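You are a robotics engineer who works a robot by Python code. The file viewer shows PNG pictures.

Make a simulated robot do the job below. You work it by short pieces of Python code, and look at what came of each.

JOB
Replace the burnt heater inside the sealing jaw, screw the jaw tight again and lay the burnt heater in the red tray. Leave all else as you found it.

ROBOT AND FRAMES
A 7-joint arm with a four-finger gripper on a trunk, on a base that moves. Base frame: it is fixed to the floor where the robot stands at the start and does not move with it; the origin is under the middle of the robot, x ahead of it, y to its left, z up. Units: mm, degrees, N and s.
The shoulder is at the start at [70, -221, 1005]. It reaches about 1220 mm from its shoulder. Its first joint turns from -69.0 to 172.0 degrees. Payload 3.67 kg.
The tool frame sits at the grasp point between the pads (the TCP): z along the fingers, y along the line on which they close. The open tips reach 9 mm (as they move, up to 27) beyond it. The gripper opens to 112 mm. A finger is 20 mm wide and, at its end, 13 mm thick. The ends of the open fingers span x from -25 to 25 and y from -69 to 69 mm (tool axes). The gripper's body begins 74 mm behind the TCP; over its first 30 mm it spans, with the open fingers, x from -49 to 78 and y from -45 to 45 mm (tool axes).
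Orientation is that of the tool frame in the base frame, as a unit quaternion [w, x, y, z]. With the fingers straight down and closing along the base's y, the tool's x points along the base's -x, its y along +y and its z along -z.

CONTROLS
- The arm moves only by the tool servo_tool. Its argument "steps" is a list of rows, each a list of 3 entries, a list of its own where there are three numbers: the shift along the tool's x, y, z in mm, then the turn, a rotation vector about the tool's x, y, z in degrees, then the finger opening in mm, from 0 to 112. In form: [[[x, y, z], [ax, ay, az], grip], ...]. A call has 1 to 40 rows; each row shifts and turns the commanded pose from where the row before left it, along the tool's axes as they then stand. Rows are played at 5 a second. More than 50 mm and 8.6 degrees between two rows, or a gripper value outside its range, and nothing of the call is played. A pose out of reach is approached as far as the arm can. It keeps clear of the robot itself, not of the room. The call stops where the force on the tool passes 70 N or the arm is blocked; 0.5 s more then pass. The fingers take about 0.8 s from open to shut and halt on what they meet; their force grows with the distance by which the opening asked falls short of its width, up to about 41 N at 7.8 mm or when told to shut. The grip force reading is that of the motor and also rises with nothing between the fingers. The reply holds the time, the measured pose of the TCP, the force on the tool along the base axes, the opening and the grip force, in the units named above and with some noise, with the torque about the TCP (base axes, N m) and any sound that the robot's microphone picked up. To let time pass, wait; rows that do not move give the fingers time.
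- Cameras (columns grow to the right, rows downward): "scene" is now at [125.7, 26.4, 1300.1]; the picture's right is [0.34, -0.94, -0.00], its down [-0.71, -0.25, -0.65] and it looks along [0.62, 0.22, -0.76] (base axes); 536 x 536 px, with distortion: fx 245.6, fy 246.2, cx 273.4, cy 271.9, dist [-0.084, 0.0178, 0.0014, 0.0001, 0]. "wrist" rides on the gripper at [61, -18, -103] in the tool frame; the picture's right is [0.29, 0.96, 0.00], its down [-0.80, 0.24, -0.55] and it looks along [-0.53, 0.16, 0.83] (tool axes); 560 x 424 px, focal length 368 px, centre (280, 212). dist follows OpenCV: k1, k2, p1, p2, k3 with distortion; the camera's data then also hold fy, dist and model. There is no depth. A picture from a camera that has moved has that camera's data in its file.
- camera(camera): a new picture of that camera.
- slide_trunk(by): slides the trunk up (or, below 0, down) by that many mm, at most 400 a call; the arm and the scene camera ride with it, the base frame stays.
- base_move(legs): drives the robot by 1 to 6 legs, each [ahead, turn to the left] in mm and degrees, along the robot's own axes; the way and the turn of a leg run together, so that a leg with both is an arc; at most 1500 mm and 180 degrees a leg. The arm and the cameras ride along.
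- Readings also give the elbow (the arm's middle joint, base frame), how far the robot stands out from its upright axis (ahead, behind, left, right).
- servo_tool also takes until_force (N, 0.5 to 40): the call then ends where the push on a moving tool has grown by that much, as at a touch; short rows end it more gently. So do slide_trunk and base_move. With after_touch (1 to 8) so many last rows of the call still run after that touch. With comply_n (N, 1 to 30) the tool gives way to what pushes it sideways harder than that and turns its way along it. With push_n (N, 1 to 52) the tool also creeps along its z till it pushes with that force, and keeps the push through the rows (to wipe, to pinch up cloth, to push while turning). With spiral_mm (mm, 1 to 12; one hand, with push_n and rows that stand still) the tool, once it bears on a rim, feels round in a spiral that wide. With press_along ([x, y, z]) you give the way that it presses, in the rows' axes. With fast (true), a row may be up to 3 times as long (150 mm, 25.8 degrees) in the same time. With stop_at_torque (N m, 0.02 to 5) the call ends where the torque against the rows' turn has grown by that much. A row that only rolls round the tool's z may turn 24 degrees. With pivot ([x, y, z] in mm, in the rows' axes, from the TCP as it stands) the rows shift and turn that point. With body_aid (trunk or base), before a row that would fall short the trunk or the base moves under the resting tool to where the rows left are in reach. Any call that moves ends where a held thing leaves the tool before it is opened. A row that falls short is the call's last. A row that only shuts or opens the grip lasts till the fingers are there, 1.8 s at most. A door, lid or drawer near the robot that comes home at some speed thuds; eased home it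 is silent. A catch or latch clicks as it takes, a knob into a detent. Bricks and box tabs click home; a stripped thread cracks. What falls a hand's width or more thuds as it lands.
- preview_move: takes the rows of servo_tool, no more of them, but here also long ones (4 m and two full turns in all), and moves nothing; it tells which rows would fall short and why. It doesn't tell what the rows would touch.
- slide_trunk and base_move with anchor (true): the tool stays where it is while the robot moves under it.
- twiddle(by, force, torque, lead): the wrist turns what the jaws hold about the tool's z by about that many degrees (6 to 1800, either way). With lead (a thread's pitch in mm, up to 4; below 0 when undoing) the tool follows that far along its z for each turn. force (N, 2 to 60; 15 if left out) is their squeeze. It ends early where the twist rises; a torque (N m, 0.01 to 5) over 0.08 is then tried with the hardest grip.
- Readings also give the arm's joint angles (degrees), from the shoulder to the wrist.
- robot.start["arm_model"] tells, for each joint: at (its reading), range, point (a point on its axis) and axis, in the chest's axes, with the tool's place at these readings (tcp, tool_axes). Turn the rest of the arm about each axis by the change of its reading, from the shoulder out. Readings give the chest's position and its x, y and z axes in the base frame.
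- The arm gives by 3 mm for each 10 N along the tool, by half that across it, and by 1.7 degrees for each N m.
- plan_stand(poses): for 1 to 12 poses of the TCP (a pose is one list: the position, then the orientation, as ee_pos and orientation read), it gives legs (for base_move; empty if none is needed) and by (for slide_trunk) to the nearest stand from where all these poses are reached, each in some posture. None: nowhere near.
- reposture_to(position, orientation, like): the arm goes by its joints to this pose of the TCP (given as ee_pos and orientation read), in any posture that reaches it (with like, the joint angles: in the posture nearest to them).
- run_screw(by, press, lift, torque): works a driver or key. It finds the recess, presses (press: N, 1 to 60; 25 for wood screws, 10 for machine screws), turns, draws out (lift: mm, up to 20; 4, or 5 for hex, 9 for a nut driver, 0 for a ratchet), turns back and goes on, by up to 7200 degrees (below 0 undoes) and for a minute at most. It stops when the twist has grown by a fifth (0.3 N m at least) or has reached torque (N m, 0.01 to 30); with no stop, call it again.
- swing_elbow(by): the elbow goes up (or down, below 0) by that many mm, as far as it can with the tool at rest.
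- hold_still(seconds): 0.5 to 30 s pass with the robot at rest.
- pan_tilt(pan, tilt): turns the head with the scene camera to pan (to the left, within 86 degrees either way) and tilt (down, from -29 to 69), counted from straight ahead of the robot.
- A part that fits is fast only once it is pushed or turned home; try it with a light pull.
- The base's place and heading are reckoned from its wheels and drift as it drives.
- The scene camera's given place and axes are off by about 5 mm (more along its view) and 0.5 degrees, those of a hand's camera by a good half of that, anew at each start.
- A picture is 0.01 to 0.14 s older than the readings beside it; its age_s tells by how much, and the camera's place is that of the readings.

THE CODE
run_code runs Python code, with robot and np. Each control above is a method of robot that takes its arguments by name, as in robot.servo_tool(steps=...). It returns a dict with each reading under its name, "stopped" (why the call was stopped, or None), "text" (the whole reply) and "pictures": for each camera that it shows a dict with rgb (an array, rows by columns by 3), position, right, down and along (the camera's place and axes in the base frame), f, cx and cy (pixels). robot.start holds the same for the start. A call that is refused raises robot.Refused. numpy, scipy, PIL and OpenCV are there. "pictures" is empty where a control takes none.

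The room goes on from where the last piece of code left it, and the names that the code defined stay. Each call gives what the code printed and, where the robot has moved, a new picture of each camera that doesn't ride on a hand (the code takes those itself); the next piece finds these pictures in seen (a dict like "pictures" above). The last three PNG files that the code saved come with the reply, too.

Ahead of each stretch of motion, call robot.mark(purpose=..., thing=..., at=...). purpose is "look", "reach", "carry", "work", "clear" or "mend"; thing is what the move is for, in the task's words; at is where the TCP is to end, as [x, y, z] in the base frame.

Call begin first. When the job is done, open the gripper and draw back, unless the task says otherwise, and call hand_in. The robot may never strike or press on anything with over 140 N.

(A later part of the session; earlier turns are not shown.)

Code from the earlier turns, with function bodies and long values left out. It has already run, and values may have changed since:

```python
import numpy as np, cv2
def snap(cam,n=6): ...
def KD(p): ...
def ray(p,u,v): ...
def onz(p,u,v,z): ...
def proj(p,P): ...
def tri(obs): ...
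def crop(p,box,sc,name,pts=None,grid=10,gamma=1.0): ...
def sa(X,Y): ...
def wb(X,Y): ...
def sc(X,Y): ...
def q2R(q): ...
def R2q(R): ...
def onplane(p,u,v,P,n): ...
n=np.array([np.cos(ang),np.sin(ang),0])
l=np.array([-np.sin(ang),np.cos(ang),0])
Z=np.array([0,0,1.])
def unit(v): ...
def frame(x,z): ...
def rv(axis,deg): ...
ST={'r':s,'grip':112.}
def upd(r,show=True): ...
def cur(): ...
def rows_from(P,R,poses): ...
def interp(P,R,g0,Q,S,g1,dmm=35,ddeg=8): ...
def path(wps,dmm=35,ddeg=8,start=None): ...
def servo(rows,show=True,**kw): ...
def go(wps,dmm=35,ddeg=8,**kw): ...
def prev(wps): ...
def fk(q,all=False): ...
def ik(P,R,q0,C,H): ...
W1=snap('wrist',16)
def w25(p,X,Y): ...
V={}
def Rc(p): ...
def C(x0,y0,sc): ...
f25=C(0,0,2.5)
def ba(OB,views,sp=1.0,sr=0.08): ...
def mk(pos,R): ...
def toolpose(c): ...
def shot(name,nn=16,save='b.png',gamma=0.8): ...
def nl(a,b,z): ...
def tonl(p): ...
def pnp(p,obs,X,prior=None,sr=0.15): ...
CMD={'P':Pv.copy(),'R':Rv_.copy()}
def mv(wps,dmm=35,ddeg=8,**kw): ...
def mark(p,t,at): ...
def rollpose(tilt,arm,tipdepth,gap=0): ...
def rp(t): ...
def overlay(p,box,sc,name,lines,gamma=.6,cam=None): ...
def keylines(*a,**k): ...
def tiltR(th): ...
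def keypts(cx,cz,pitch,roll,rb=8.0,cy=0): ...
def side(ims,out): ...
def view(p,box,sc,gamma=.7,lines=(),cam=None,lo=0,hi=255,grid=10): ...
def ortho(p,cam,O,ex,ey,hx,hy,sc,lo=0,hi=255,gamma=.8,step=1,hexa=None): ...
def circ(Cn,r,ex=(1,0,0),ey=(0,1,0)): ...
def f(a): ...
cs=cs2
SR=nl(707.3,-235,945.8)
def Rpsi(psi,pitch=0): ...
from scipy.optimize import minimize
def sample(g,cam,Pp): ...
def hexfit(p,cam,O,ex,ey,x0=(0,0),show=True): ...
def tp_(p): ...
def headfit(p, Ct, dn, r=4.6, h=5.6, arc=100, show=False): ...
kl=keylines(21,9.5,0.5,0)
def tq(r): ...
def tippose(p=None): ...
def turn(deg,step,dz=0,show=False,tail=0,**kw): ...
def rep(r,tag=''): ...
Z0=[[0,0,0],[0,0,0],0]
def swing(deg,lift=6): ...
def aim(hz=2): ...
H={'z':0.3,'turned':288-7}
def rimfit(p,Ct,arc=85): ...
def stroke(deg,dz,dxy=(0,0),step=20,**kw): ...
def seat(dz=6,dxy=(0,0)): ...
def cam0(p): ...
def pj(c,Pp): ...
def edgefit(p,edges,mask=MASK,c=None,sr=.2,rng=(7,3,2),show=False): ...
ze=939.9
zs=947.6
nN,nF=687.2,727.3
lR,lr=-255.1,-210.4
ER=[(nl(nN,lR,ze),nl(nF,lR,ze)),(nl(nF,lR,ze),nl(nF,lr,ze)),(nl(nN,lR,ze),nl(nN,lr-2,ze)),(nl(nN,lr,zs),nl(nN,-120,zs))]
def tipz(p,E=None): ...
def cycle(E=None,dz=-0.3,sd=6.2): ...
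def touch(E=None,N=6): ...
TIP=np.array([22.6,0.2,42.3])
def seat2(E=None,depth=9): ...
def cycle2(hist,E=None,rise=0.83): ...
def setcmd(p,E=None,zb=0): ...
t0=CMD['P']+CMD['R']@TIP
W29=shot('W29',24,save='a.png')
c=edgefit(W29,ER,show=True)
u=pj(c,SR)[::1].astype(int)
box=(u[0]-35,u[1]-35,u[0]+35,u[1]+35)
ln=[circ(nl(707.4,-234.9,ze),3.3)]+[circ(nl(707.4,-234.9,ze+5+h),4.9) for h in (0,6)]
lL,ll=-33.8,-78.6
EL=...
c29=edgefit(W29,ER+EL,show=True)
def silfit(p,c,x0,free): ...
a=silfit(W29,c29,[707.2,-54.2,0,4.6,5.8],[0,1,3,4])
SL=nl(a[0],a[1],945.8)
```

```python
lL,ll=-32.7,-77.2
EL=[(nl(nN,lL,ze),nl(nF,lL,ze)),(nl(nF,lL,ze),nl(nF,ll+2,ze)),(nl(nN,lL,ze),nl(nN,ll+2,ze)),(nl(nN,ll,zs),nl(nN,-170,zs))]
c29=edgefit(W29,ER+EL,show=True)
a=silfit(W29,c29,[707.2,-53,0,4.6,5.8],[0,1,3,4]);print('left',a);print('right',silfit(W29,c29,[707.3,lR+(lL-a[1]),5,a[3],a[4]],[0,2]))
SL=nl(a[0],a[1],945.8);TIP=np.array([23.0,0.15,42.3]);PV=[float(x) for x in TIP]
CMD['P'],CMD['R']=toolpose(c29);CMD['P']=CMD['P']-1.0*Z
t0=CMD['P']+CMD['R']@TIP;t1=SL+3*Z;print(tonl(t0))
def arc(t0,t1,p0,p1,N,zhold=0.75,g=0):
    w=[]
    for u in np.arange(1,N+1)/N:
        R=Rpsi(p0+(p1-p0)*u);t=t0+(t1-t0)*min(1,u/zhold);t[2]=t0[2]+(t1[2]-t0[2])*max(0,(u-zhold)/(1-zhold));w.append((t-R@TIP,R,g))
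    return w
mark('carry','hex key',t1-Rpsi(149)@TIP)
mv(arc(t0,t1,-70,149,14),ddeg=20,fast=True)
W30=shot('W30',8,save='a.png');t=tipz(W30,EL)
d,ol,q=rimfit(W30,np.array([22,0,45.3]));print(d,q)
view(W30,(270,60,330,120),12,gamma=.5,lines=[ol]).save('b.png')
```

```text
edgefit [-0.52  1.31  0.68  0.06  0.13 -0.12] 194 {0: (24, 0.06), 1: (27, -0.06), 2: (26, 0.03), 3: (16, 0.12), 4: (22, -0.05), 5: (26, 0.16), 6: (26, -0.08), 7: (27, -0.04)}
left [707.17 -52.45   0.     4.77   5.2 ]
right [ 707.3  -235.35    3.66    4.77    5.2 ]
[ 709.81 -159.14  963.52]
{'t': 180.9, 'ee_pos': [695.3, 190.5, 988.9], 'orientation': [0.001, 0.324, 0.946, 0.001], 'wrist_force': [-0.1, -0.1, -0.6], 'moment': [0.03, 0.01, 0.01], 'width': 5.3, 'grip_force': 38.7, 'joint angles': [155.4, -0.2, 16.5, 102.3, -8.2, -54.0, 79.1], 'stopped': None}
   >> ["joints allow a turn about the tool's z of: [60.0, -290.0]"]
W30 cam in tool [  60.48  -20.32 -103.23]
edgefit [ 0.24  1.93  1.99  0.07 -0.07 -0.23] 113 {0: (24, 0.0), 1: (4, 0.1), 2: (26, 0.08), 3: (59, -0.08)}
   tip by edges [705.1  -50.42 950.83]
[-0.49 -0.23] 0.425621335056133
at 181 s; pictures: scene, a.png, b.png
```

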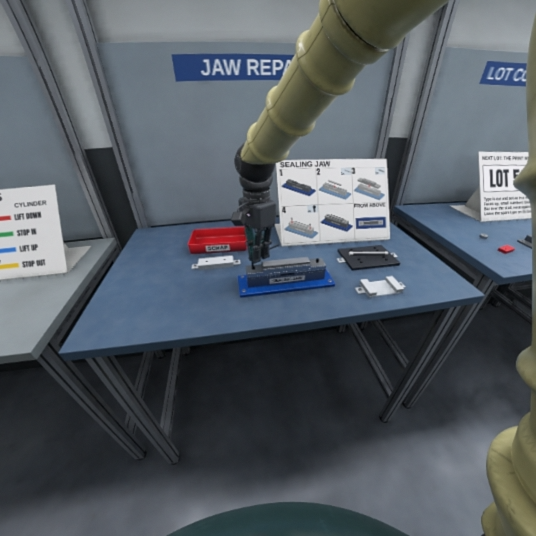

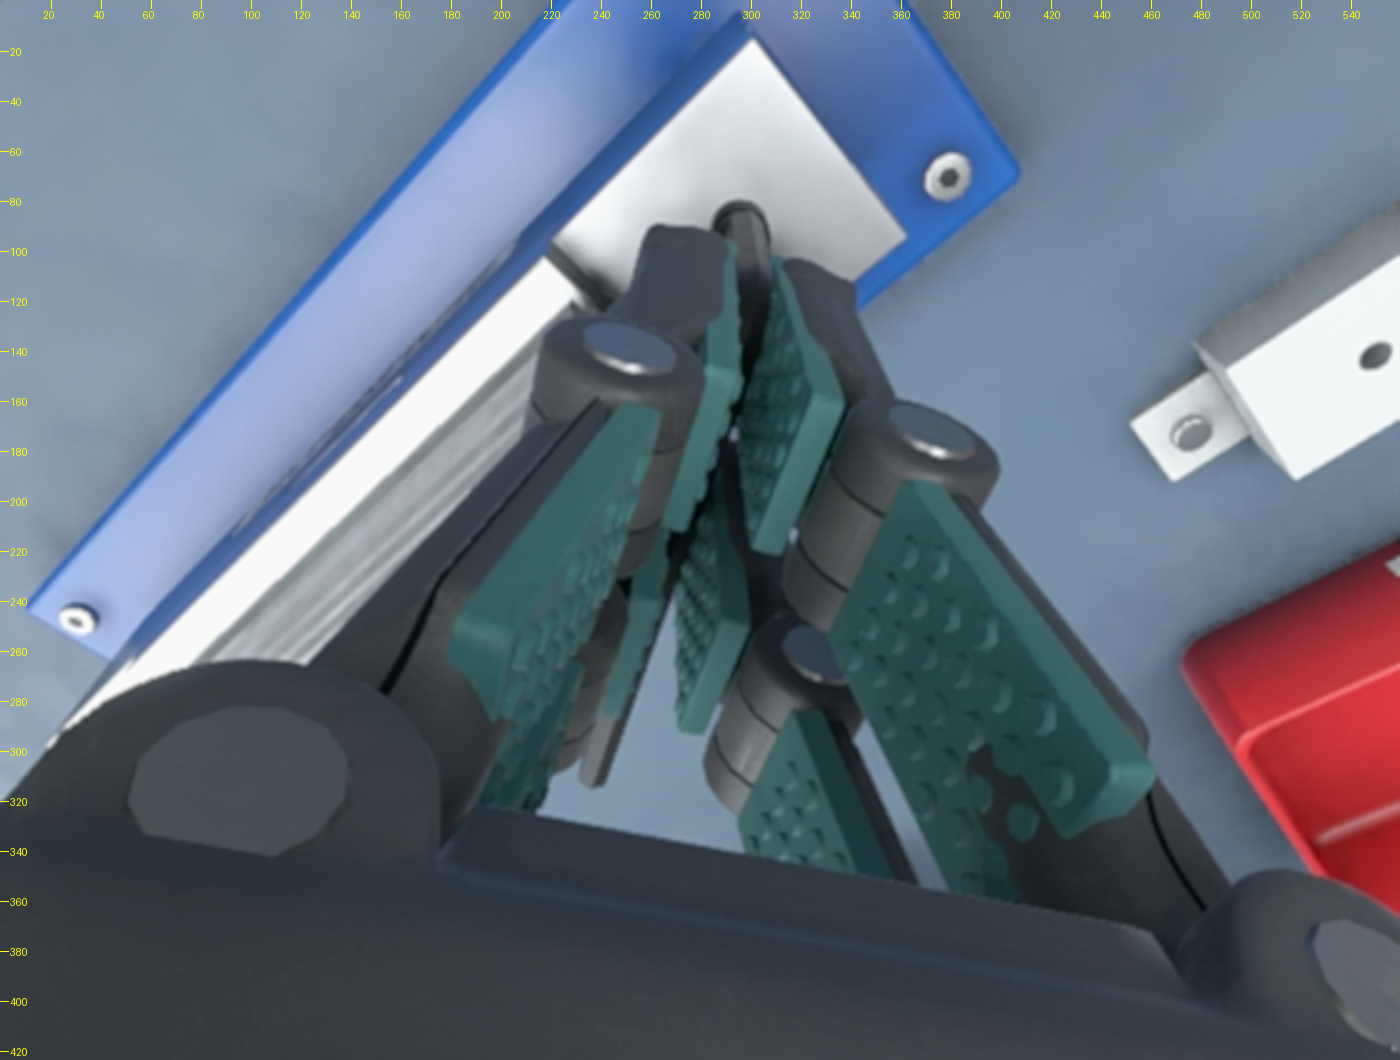

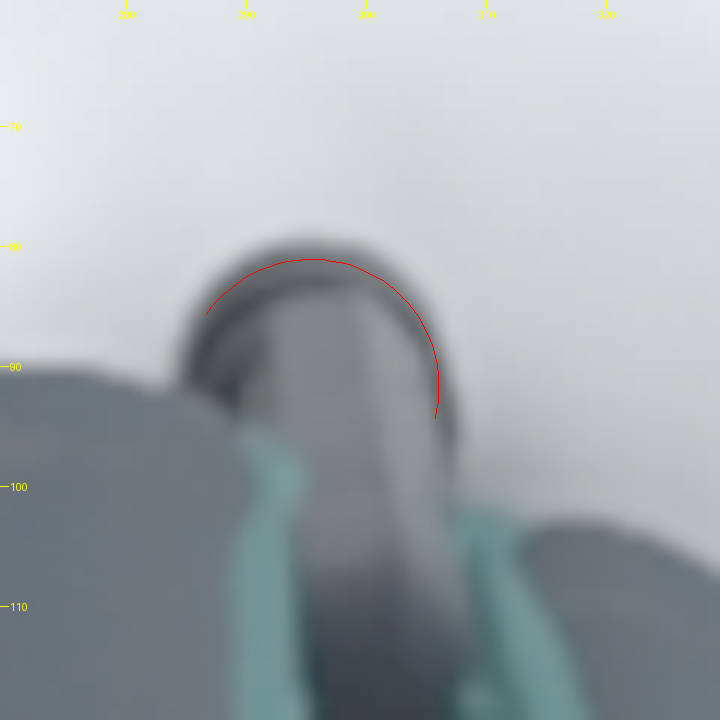

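```python
SL=nl(707.25,-52.7,945.8)
def seat3(p,Sc,E,zbot):
    P,R=toolpose(edgefit(p,E));t=P+R@TIP;d=R.T@((Sc-t)*[1,1,0]);h=t[2]-zbot
    rows=[[[float(d[0]),float(d[1]),float(max(0,h-5.5))],[0,0,0],0],[[0,0,2.2],[0,0,0],0],[[0,0,2.2],[0,0,0],0]]+[[[0,0,1],[0,0,0],0]]*5
    r=servo(rows,show=False,until_force=6);F,M=rep(r,'seat d=%s'%d[:2])
    p=snap('wrist',8);V['last']=p;t=tipz(p,E);return t,F
t,F=seat3(W30,SL,EL,943.9)
z00=t[2]
if t[2]<945.3:
    mark('work','left screw of the sealing jaw',SL-4*Z-Rpsi(-118)@TIP)
    tot=0
    for i,dg in enumerate([8,4,4,8,16,16,16]):
        r,F,M=turn(-dg,8,dz=.5 if i==0 else 0);tot+=dg
        if r['stopped'] or abs(M[2])>1.6 or r['width']>6.5: break
    print(tot)
W31=shot('W31',save=None)
side([view(W31,(270,65,330,135),10,gamma=.5,lines=kl),view(W31,(210,265,270,335),10,lines=kl)],'b.png')
```

```text
seat d=[-3.06  0.67] t 182.9 F [ 1.32 -0.75 -1.6 ] M [-0.04 -0.02  0.01] tip [706.12 -54.74 942.88] eez 942.0 psi 148.4 w 5.3 j [155   0  16 102  -8 -53  79] ["stopped in row 8: the force on the tool changed by as much as was asked; the commanded pose now lies on the row's line, as far along as the tool got"]
edgefit [-0.27  2.34  1.77  0.06 -0.05 -0.12] 115 {0: (24, -0.02), 1: (6, 0.08), 2: (26, 0.06), 3: (59, -0.01)}
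   tip by edges [706.83 -52.44 944.68]
t 183.5 F [ 2.42  0.56 -1.18] M [ 0.11 -0.14  0.1 ] tip [706.72 -54.75 943.83] psi 141.1 [0.15 0.48] w 5.3 j7 73.2 []
t 184.0 F [1.95 1.72 0.1 ] M [ 0.05 -0.07  0.04] tip [706.94 -53.12 943.65] psi 136.9 [0.37 0.39] w 5.3 j7 70.2 []
t 184.6 F [ 0.07  2.04 -2.19] M [ 0.05 -0.04  0.02] tip [706.07 -54.87 944.05] psi 132.9 [0.39 0.55] w 5.3 j7 67.2 []
t 185.3 F [ 0.92  0.   -2.5 ] M [ 0.01 -0.02 -0.02] tip [706.47 -54.8  943.53] psi 124.6 [0.3  0.69] w 5.3 j7 61.1 []
t 186.2 F [ 0.87  1.05 -2.79] M [ 0.02 -0.01 -0.02] tip [706.2  -55.36 942.66] psi 108.8 [0.02 0.63] w 5.3 j7 49.7 []
t 187.0 F [-1.1   1.45 -2.59] M [ 0.06  0.04 -0.04] tip [704.28 -54.81 942.78] psi 92.7 [0.03 0.59] w 5.3 j7 38.1 []
t 187.8 F [ 1.73  2.99 -3.19] M [ 0.06  0.05 -0.03] tip [706.17 -55.76 943.49] psi 76.8 [-0.22  0.46] w 5.3 j7 25.8 []
72
W31 cam in tool [  61.31  -20.57 -103.27]
at 188 s; pictures: scene, b.png
```

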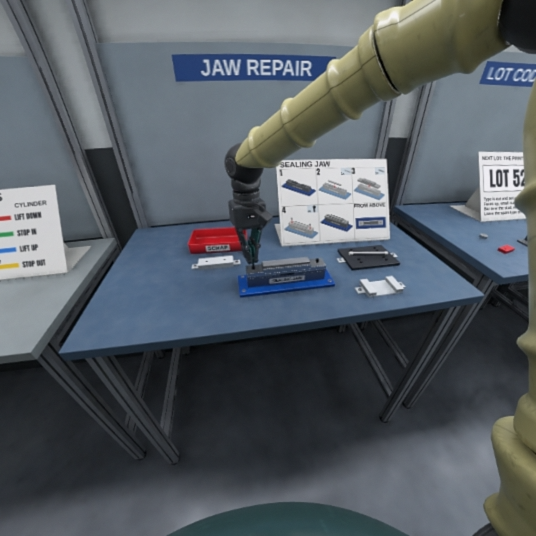

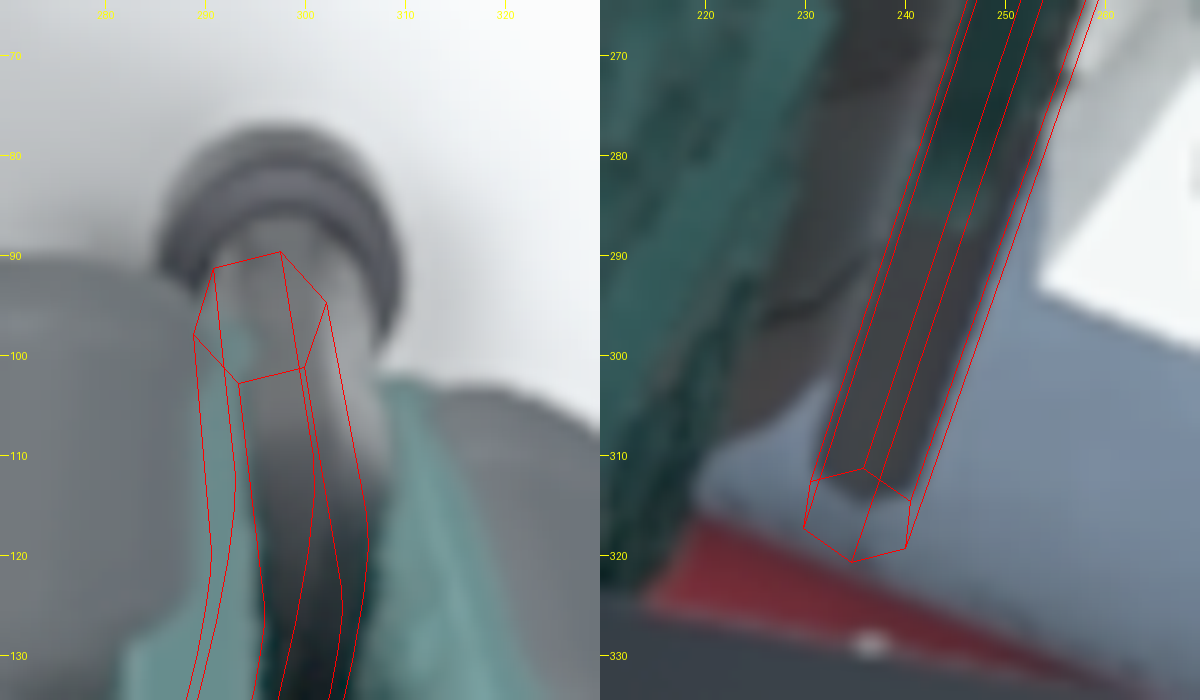

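```python
H={'z':0,'turned':65}
F,M=stroke(-195,-0.6,(0.1,0.3));H['turned']+=195
hist=[]
for i in range(4):
    r=swing(305)
    if r['stopped']: break
    p=snap('wrist',6);zexp=z00+H['turned']/360
    t,F=seat3(p,SL,EL,zexp);hist.append((H['turned'],round(float(t[2]-z00),2)))
    if t[2]>zexp+1.8: break
    F,M=stroke(-305,-0.5,np.where(abs(F[:2])>1.5,F[:2]/10,0));H['turned']+=300
    if ST['r']['stopped'] or np.abs(F).max()>10: break
print(hist,H)
W32=shot('W32',save=None)
side([view(W32,(270,65,330,135),10,gamma=.5,lines=kl),view(W32,(210,265,270,335),10,lines=kl)],'b.png')
view(V['last'],(0,0,560,424),2.5,grid=20).save('a.png')
```

```text
stroke z=0.60 t 190.2 F [ 2.06 -3.17 -1.56] M [-0.03 -0.02  0.04] tip [707.16 -54.2  944.34] eez 941.8 psi -118.8 w 5.3 j [ 126   34   67  107  -62  -81 -144] []
swing t 193.8 F [-0.17  0.26  0.7 ] M [ 0.02  0.   -0.01] tip [707.2  -54.68 949.62] eez 947.8 psi -172.9 w 5.3 j [158  -8   9 104   5 -53 106] []
seat d=[-0.16 -0.61] t 195.5 F [-0.04 -0.22 -1.  ] M [ 0.02  0.05 -0.02] tip [708.23 -54.22 943.18] eez 942.2 psi -173.3 w 5.3 j [158  -8  10 105   5 -52 106] ["stopped in row 6: the force on the tool changed by as much as was asked; the commanded pose now lies on the row's line, as far along as the tool got"]
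edgefit [-1.64  1.31  2.92  0.03  0.02  0.02] 62 {0: (24, -0.01), 1: (15, -0.0), 2: (23, -0.08)}
   tip by edges [707.17 -52.33 946.08]
stroke z=1.10 t 199.2 F [ 0.03 -1.07 -1.49] M [-0.06  0.03 -0.01] tip [706.76 -55.08 943.88] eez 941.5 psi -118.7 w 5.3 j [ 126   34   68  107  -62  -81 -144] []
swing t 202.9 F [-1.09 -0.17 -0.8 ] M [-0.02  0.05 -0.02] tip [706.8  -55.06 948.76] eez 948.0 psi -173.4 w 5.3 j [158  -7  10 104   4 -53 106] []
seat d=[1.53 0.35] t 204.2 F [-2.64 -0.16  0.7 ] M [-0.01 -0.01 -0.02] tip [706.96 -53.77 946.8 ] eez 942.6 psi -173.3 w 5.3 j [158  -8  10 104   4 -53 106] ["stopped in row 4: the force on the tool changed by as much as was asked; the commanded pose now lies on the row's line, as far along as the tool got"]
edgefit [-0.33  1.4   1.67  0.03 -0.    0.06] 62 {0: (24, 0.02), 1: (15, 0.01), 2: (23, -0.09)}
   tip by edges [707.22 -52.26 948.45]
[(260, 1.4), (560, 3.77)] {'z': 1.1, 'turned': 560}
W32 cam in tool [  60.39  -17.75 -105.27]
at 204 s; pictures: scene, b.png, a.png
```

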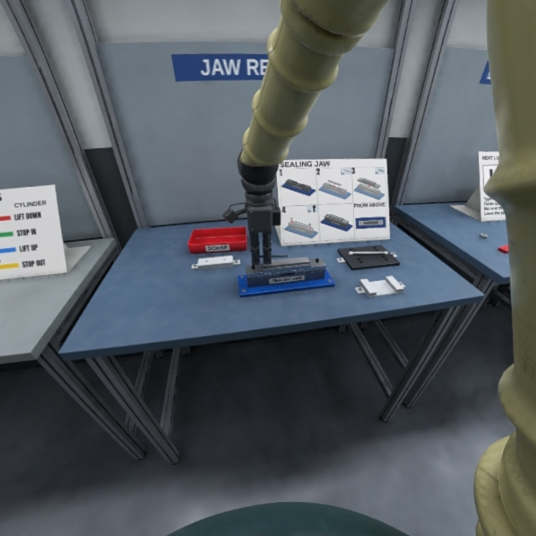

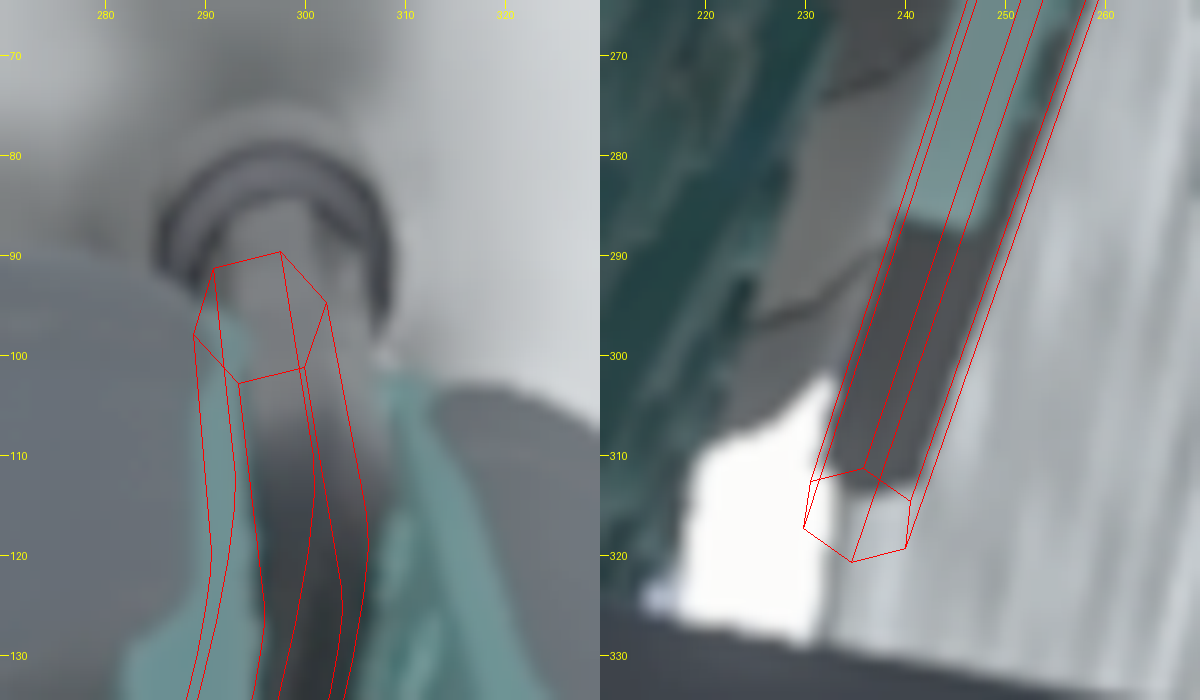

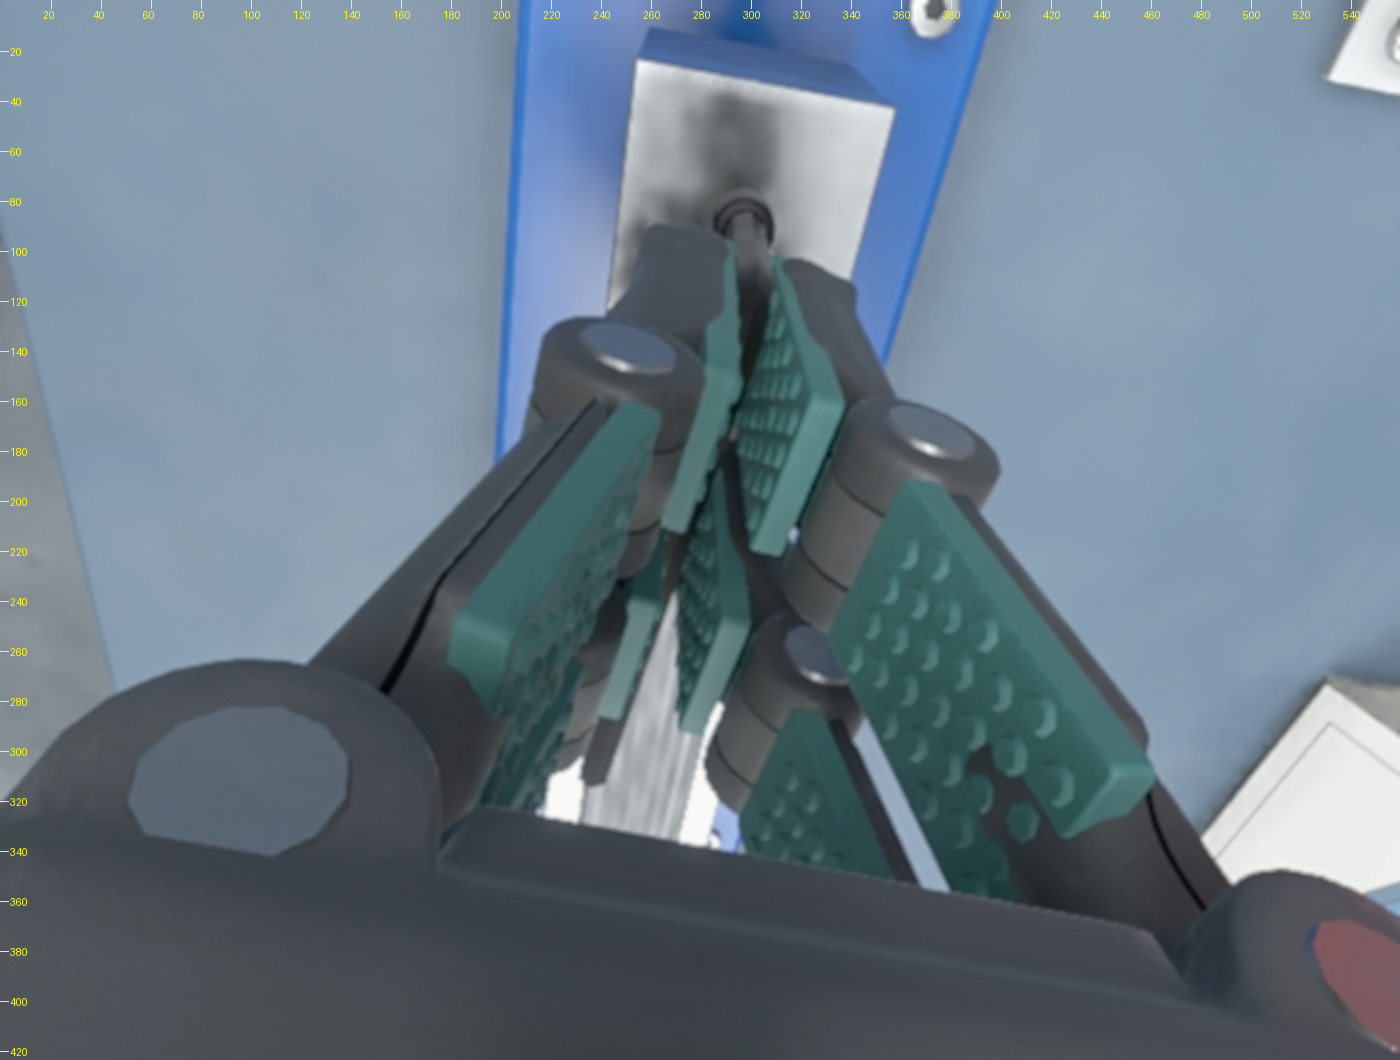

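```python
def seat4(p,Sc,E,zbot,gain=.6):
    P,R=toolpose(edgefit(p,E));t=P+R@TIP;d=gain*R.T@((Sc-t)*[1,1,0]);h=t[2]-zbot+.9
    rows=[[[float(d[0]),float(d[1]),float(h-5.7)],[0,0,0],0]]+[[[0,0,1.9],[0,0,0],0]]*3
    r=servo(rows,show=False);F,M=rep(r,'seat d=%s h=%.1f'%(d[:2],h))
    p=snap('wrist',8);V['last']=p;t=tipz(p,E);return t,F
z0L=945.3
r=servo([[[-.4,0,1.0],[0,0,0],0],[[0,0,1.2],[0,0,0],0]],show=False);F,M=rep(r)
hist=[(560,round(float(tipz(snap('wrist',8),EL)[2]-z0L),2),round(float(F[2]),1))]
for i in range(3):
    F,M=stroke(-305,-0.9,np.where(abs(F[:2])>1.5,F[:2]/10,0));H['turned']+=300
    if ST['r']['stopped'] or np.abs(F).max()>10: break
    r=swing(305,7)
    if r['stopped']: break
    p=snap('wrist',6);zexp=z0L+H['turned']/360
    t,F=seat4(p,SL,EL,zexp);hist.append((H['turned'],round(float(t[2]-z0L),2),round(float(F[2]),1)))
    if t[2]>zexp+1.8: break
print(hist,H)
```

```text
t 204.9 F [-0.48 -0.95  0.09] M [ 0.01 -0.01  0.03] tip [707.11 -53.06 944.46] eez 942.5 psi -173.4 w 5.3 j [158  -8  10 104   4 -52 106] []
edgefit [-0.17  0.72  2.71  0.02 -0.01  0.04] 62 {0: (24, -0.01), 1: (15, 0.01), 2: (23, -0.05)}
   tip by edges [707.26 -52.28 947.16]
stroke z=2.00 t 208.6 F [-3.39 -1.06 -1.  ] M [0.   0.05 0.02] tip [707.87 -54.52 947.46] eez 944.3 psi -118.4 w 5.3 j [ 126   34   68  106  -62  -82 -144] []
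swing t 212.3 F [-0.29 -0.07  0.6 ] M [0.03 0.07 0.02] tip [707.22 -55.46 955.17] eez 952.2 psi -173.2 w 5.3 j [158  -7  10 104   4 -54 107] []
seat d=[ 1.61 -0.26] h=10.3 t 213.3 F [ -1.05   0.33 -11.32] M [ 0.05  0.05 -0.02] tip [708.76 -52.23 948.47] eez 946.4 psi -173.4 w 5.3 j [158  -7  10 104   4 -53 107] []
edgefit [-2.02  1.88  3.52  0.02  0.02 -0.1 ] 60 {0: (24, 0.01), 1: (14, 0.01), 2: (22, -0.0)}
   tip by edges [707.45 -49.71 951.97]
[(560, 1.86, 0.1), (860, 6.67, -11.3)] {'z': 2.0, 'turned': 860}
at 213 s; pictures: scene
```

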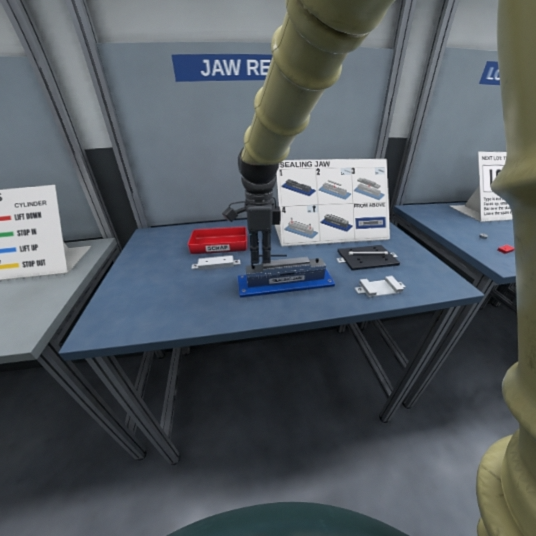

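```python
mark('mend','hex key',SL-Rpsi(187)@TIP)
r=servo([[[0,0,-3.2],[0,0,0],0],[[-2.6,0,0],[0,0,0],0],Z0,[[0,0,1.6],[0,0,0],0],[[0,0,1.8],[0,0,0],0]],show=False);F,M=rep(r)
t=tipz(snap('wrist',8),EL);hist.append((H['turned'],round(float(t[2]-z0L),2),round(float(F[2]),1)))
mark('work','left screw of the sealing jaw',SL-Rpsi(-118)@TIP)
def recycle(deg,E,lift=6.5,extra=0.5):
    N=int(np.ceil(abs(deg)/24));rows=[[[0,0,-lift/2],[0,0,0],0]]*2+[Z0]+[[[0,0,0],[0,0,deg/N],0]]*N+[Z0]
    r=servo(rows,show=False,pivot=PV,fast=True)
    if r['stopped']: rep(r);return None,None
    r=servo([[[0,0,.8],[0,0,0],0]]+[[[0,0,(lift+extra-.8)/3],[0,0,0],0]]*3,show=False);F,M=rep(r,'seat')
    p=snap('wrist',8);V['last']=p;return tipz(p,E),F
for i in range(2):
    zexp=z0L+H['turned']/360
    if t[2]>zexp+2.2: break
    F,M=stroke(-305,-0.6+max(0,t[2]-zexp-.3),np.where(abs(F[:2])>1.5,F[:2]/10,0));H['turned']+=300
    if ST['r']['stopped'] or np.abs(F).max()>10: break
    t,F=recycle(305,EL);hist.append((H['turned'],round(float(t[2]-z0L),2),round(float(F[2]),1)))
print(hist)
```

```text
t 214.6 F [-0.41 -0.62 -6.3 ] M [ 0.02  0.02 -0.01] tip [706.74 -56.45 946.28] eez 942.9 psi -173.3 w 5.3 j [158  -7  10 104   4 -52 107] []
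edgefit [ 0.32 -0.25  1.97 -0.01 -0.02  0.05] 50 {0: (8, -0.02), 1: (16, 0.02), 2: (26, -0.02)}
   tip by edges [707.01 -56.81 948.26]
stroke z=2.33 t 218.2 F [-0.83  2.32 -7.01] M [0.04 0.02 0.02] tip [707.58 -54.09 946.48] eez 944.4 psi -118.0 w 5.3 j [ 126   34   68  107  -62  -82 -143] []
seat t 223.5 F [  0.08  -0.17 -16.7 ] M [ 0.03  0.02 -0.04] tip [706.   -54.46 949.5 ] eez 947.1 psi -173.5 w 5.3 j [158  -6  11 104   3 -52 107] []
edgefit [ 0.33  2.05  1.76  0.03 -0.02  0.  ] 64 {0: (24, -0.0), 1: (16, 0.02), 2: (24, -0.04)}
   tip by edges [707.12 -52.61 951.25]
[(560, 1.86, 0.1), (860, 6.67, -11.3), (860, 2.96, -6.3), (1160, 5.95, -16.7)]
at 224 s; pictures: scene
```

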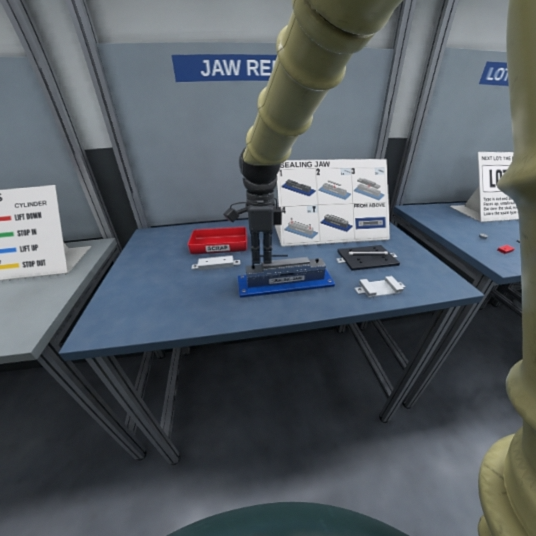

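```python
a0=V['last']
r,F,M=turn(-16,8,dz=-1.5);tot=16
if F[2]<-7: r,F,M=turn(-48,8);tot+=48
p=snap('wrist',8);t=tipz(p,EL)
side([view(q,(270,65,330,135),9,gamma=.5,lines=kl) for q in (a0,p)]+[view(p,(220,285,255,330),9,lines=kl)],'b.png')
```

```text
t 224.3 F [ 2.54  1.8  -7.16] M [0.02 0.01 0.01] tip [706.21 -54.24 947.69] psi 170.7 [0.26 0.7 ] w 5.3 j7 95.9 []
t 225.8 F [ 0.77  1.95 -6.38] M [-0.04  0.01  0.03] tip [705.95 -55.66 946.1 ] psi 123.0 [0.09 0.85] w 5.3 j7 61.8 []
edgefit [ 0.27  1.21  1.35  0.09 -0.13 -0.29] 88 {0: (2, 0.02), 1: (1, 0.43), 2: (26, 0.13), 3: (59, -0.09)}
   tip by edges [707.01 -54.73 947.56]
at 226 s; pictures: scene, b.png
```

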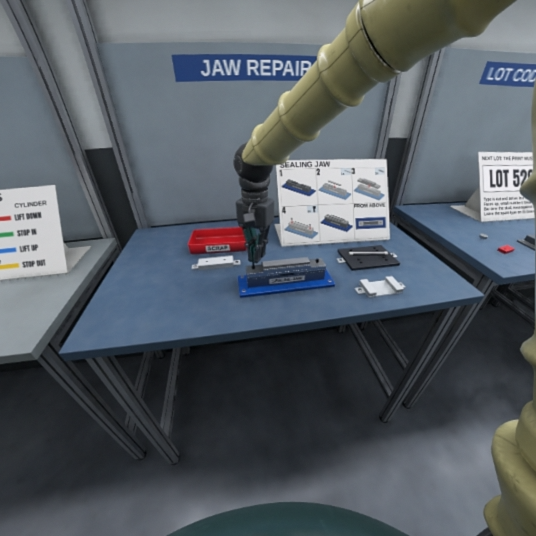

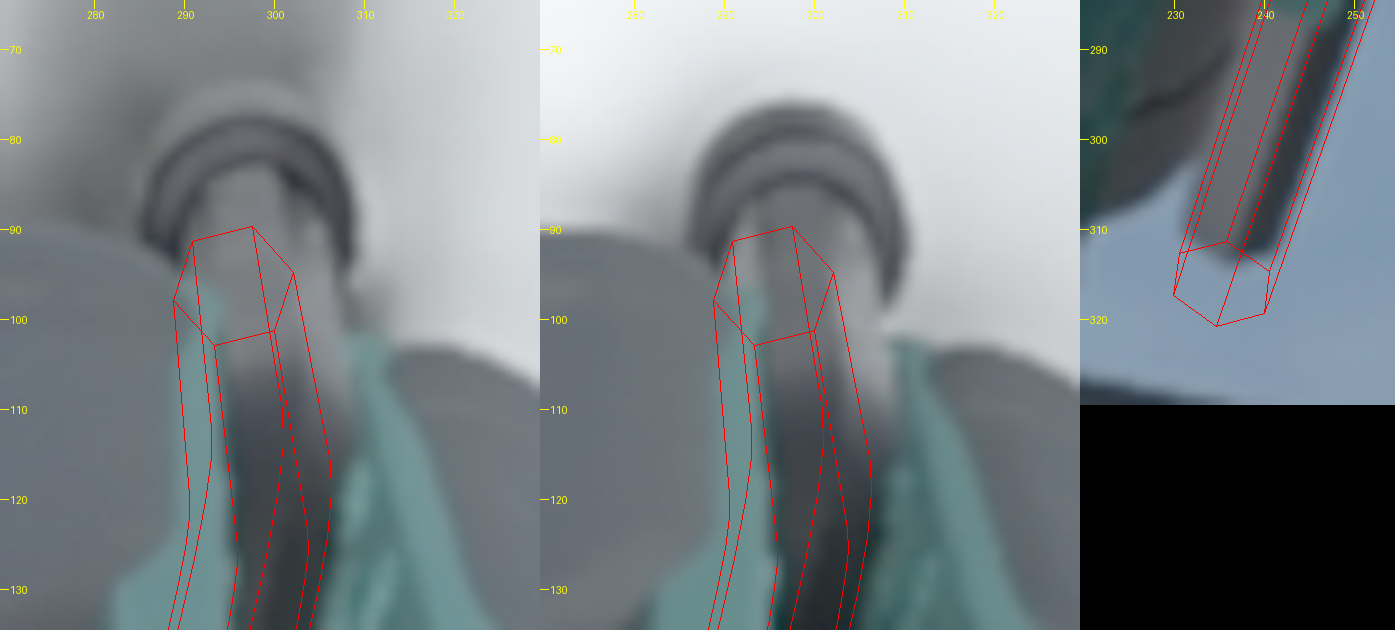

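```python
TIP=np.array([23.5,0.15,42.1]);PV=[float(x) for x in TIP]
def edz(E):
    p=snap('wrist',8);V['last']=p;c=edgefit(p,E,rng=(5,3,2),show=True);P,R=toolpose(c);t=tonl(P+R@TIP);print('   tip by edges',t);return t
F,M=stroke(-241,-0.9);H['turned']+=295
h2=[(H['turned'],edz(EL)[2],F[2])]
t,F=recycle(302,EL,lift=8,extra=-.3)
F,M=stroke(-302,-0.3,np.where(abs(F[:2])>1.5,F[:2]/10,0));H['turned']+=300
h2.append((H['turned'],edz(EL)[2],F[2]));print(h2)
view(V['last'],(0,0,560,424),2.5,grid=20).save('a.png')
```

```text
stroke z=3.23 t 228.8 F [ 1.03 -0.45 -5.68] M [-0.03  0.01  0.04] tip [707.48 -55.19 946.23] eez 945.1 psi -118.1 w 5.3 j [ 126   34   68  107  -62  -82 -143] []
edgefit [ 0.43 -0.11  3.27 -0.01 -0.01 -0.1 ] 48 {0: (15, -0.04), 1: (25, 0.05), 2: (8, -0.05)}
   tip by edges [707.8  -55.44 949.51]
seat t 233.7 F [ 0.25 -0.35 -4.8 ] M [0.02 0.01 0.01] tip [706.68 -53.96 947.49] eez 944.7 psi -176.3 w 5.3 j [158  -5  11 104   1 -53 106] []
edgefit [-0.21  1.82  2.83  0.02 -0.   -0.28] 63 {0: (24, 0.01), 1: (15, 0.01), 2: (24, 0.02)}
   tip by edges [706.98 -52.23 950.31]
stroke z=3.53 t 237.6 F [-0.26 -1.5  -5.69] M [ 0.01  0.01 -0.01] tip [707.8  -54.94 947.18] eez 945.9 psi -118.4 w 5.3 j [ 125   35   69  107  -62  -82 -143] []
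edgefit [-0.64  1.72  2.54  0.02  0.02 -0.1 ] 57 {0: (24, 0.0), 1: (26, 0.02), 2: (7, -0.08)}
   tip by edges [707.73 -53.01 949.71]
[(1455, np.float64(949.5088708503133), np.float64(-5.684691615960584)), (1755, np.float64(949.7120846538946), np.float64(-5.686460419326491))]
at 238 s; pictures: scene, a.png
```

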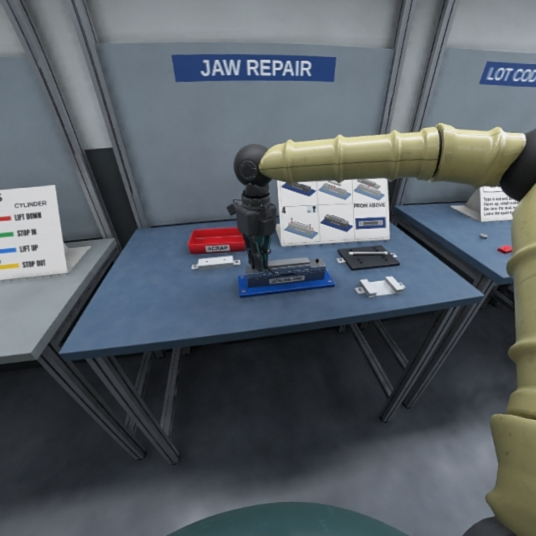

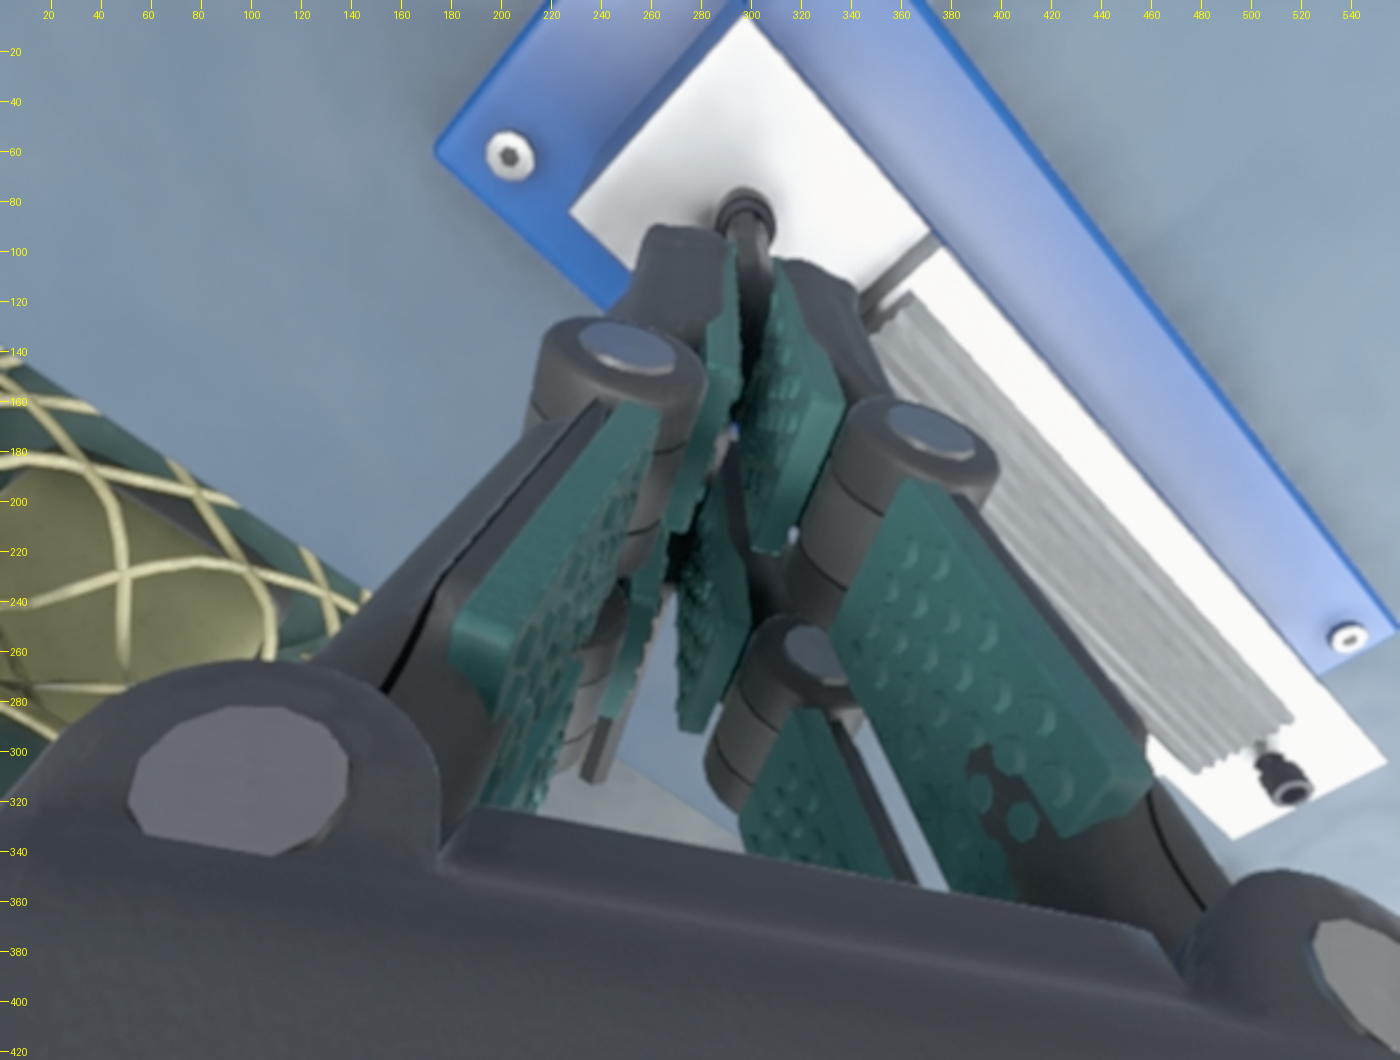

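```python
pA=V['last'];EF=[(nl(nF,ll-2,zs),nl(nF,lr,zs))]
cA=edgefit(pA,EL+ER[:2]+EF,c=edgefit(pA,EL,rng=(5,3,2)),rng=(3,2),show=True)
t,F=recycle(302,EL,lift=8,extra=-.2)
F,M=stroke(-302,-0.1,np.where(abs(F[:2])>1.5,F[:2]/10,0));H['turned']+=300
h2.append((H['turned'],edz(EL)[2],F[2]));print(h2);pB=V['last']
cB=edgefit(pB,EL+ER[:2]+EF,c=cA,rng=(4,2),show=True)
for c in (cA,cB): P,R=toolpose(c);print(tonl(P+R@TIP))
ln=[circ(nl(707.3,-235,ze),3.0)]+[circ(nl(707.3,-235,ze+5+h),4.8) for h in (0,5.7)]
side([view(pB,(490,285,535,335),14,gamma=.5),view(pB,(490,285,535,335),14,gamma=.5,lines=ln,cam=cB)],'b.png')
```

```text
edgefit [ 0.5  -0.32 -0.04  0.12  0.16 -0.07] 190 {0: (24, -0.01), 1: (26, -0.0), 2: (7, -0.17), 4: (21, -0.02), 5: (27, 0.22), 6: (85, 0.06)}
seat t 242.6 F [ 0.81  2.68 -4.77] M [-0.   -0.01 -0.01] tip [706.37 -54.54 948.12] eez 946.1 psi -176.4 w 5.3 j [158  -5  12 104   1 -52 106] []
edgefit [-0.29  1.79  2.24  0.02 -0.   -0.08] 64 {0: (24, 0.01), 1: (15, 0.02), 2: (25, 0.06)}
   tip by edges [706.72 -52.73 950.35]
stroke z=3.63 t 246.3 F [-0.42 -0.91 -5.8 ] M [-0.01  0.03 -0.02] tip [708.2  -55.43 947.69] eez 946.3 psi -118.5 w 5.3 j [ 125   35   69  107  -63  -82 -143] []
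edgefit [-0.18 -0.68  2.22 -0.02  0.01 -0.07] 50 {0: (16, -0.02), 1: (25, 0.01), 2: (9, -0.04)}
   tip by edges [707.71 -56.01 949.93]
[(1455, np.float64(949.5088708503133), np.float64(-5.684691615960584)), (1755, np.float64(949.7120846538946), np.float64(-5.686460419326491)), (2055, np.float64(949.9259935786226), np.float64(-5.8029614045473))]
edgefit [-0.04  0.11  0.35 -0.06  0.01  0.16] 191 {0: (24, -0.0), 1: (26, -0.09), 2: (8, 0.02), 4: (21, -0.05), 5: (27, 0.18), 6: (85, 0.07)}
[707.77 -53.03 949.62]
[707.78 -53.1  950.01]
at 246 s; pictures: scene, b.png
```

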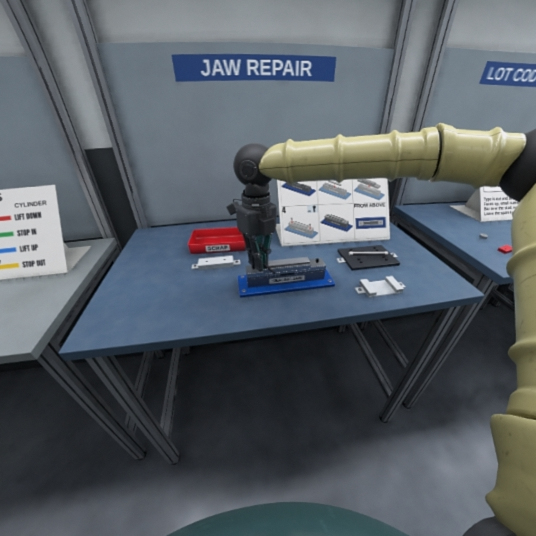

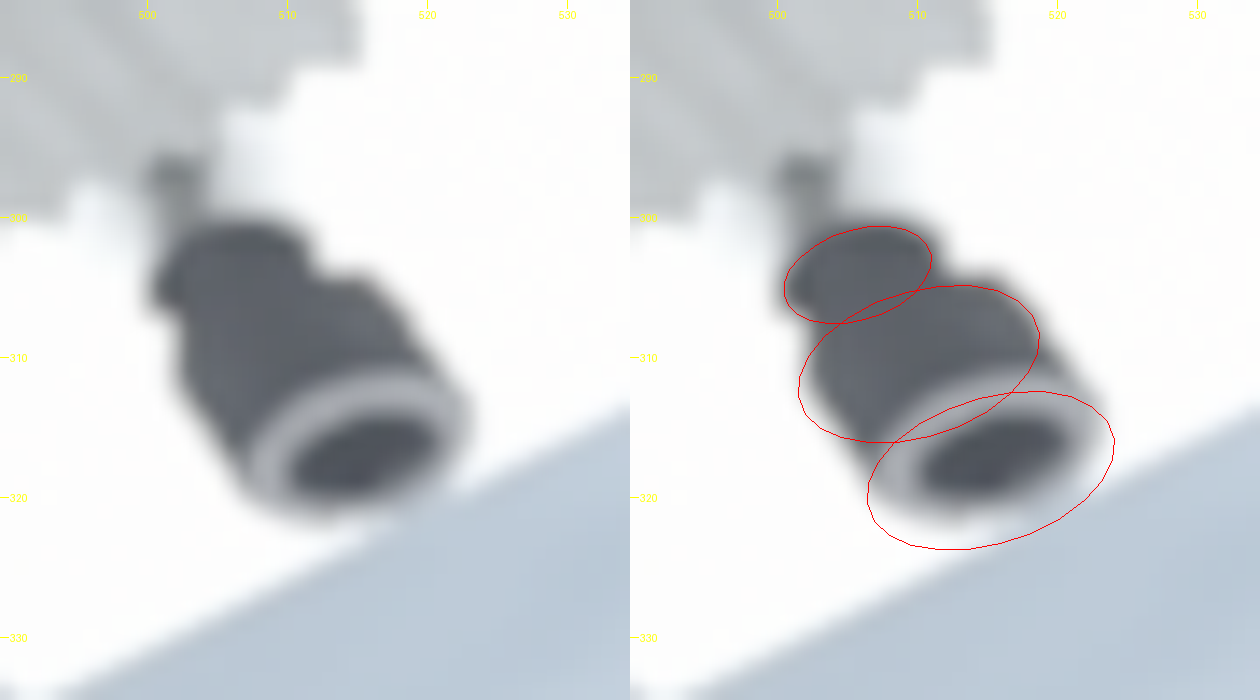

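```python
c30=edgefit(W30,EL)
side([view(W30,(440,70,560,200),7,gamma=1.3),view(W1,(345,260,420,315),8,gamma=1.3)],'a.png')
for nm,a,b in [('hole',f25(1376,356),f25(985,726)),('FR',f25(1297,481),f25(917,741)),('NR',f25(1226,375),f25(947,680)),('tabscr',f25(1191,432),f25(908,691)),('tabF',f25(1173,483),f25(878,701))]:
    x,e=tri([(c30,*a),(cs['W1'],*b)]);print(nm,tonl(x),e)
x,e=tri([(c30,*f25(1376,356)),(cs['W1'],*f25(985,726))]);HO=x
ortho(W30,c30,HO,-l,-n,30,20,20,step=5,gamma=1).save('b.png')
```

```text
hole [841.12  31.41 894.61] [0.78, 0.78]
FR [862.1    3.72 893.97] [1.29, 1.29]
NR [825.44   4.26 887.44] [2.16, 2.16]
tabscr [840.27  -8.72 882.36] [0.79, 0.79]
tabF [853.11 -19.34 880.31] [0.99, 0.99]
at 246 s; pictures: a.png, b.png
```

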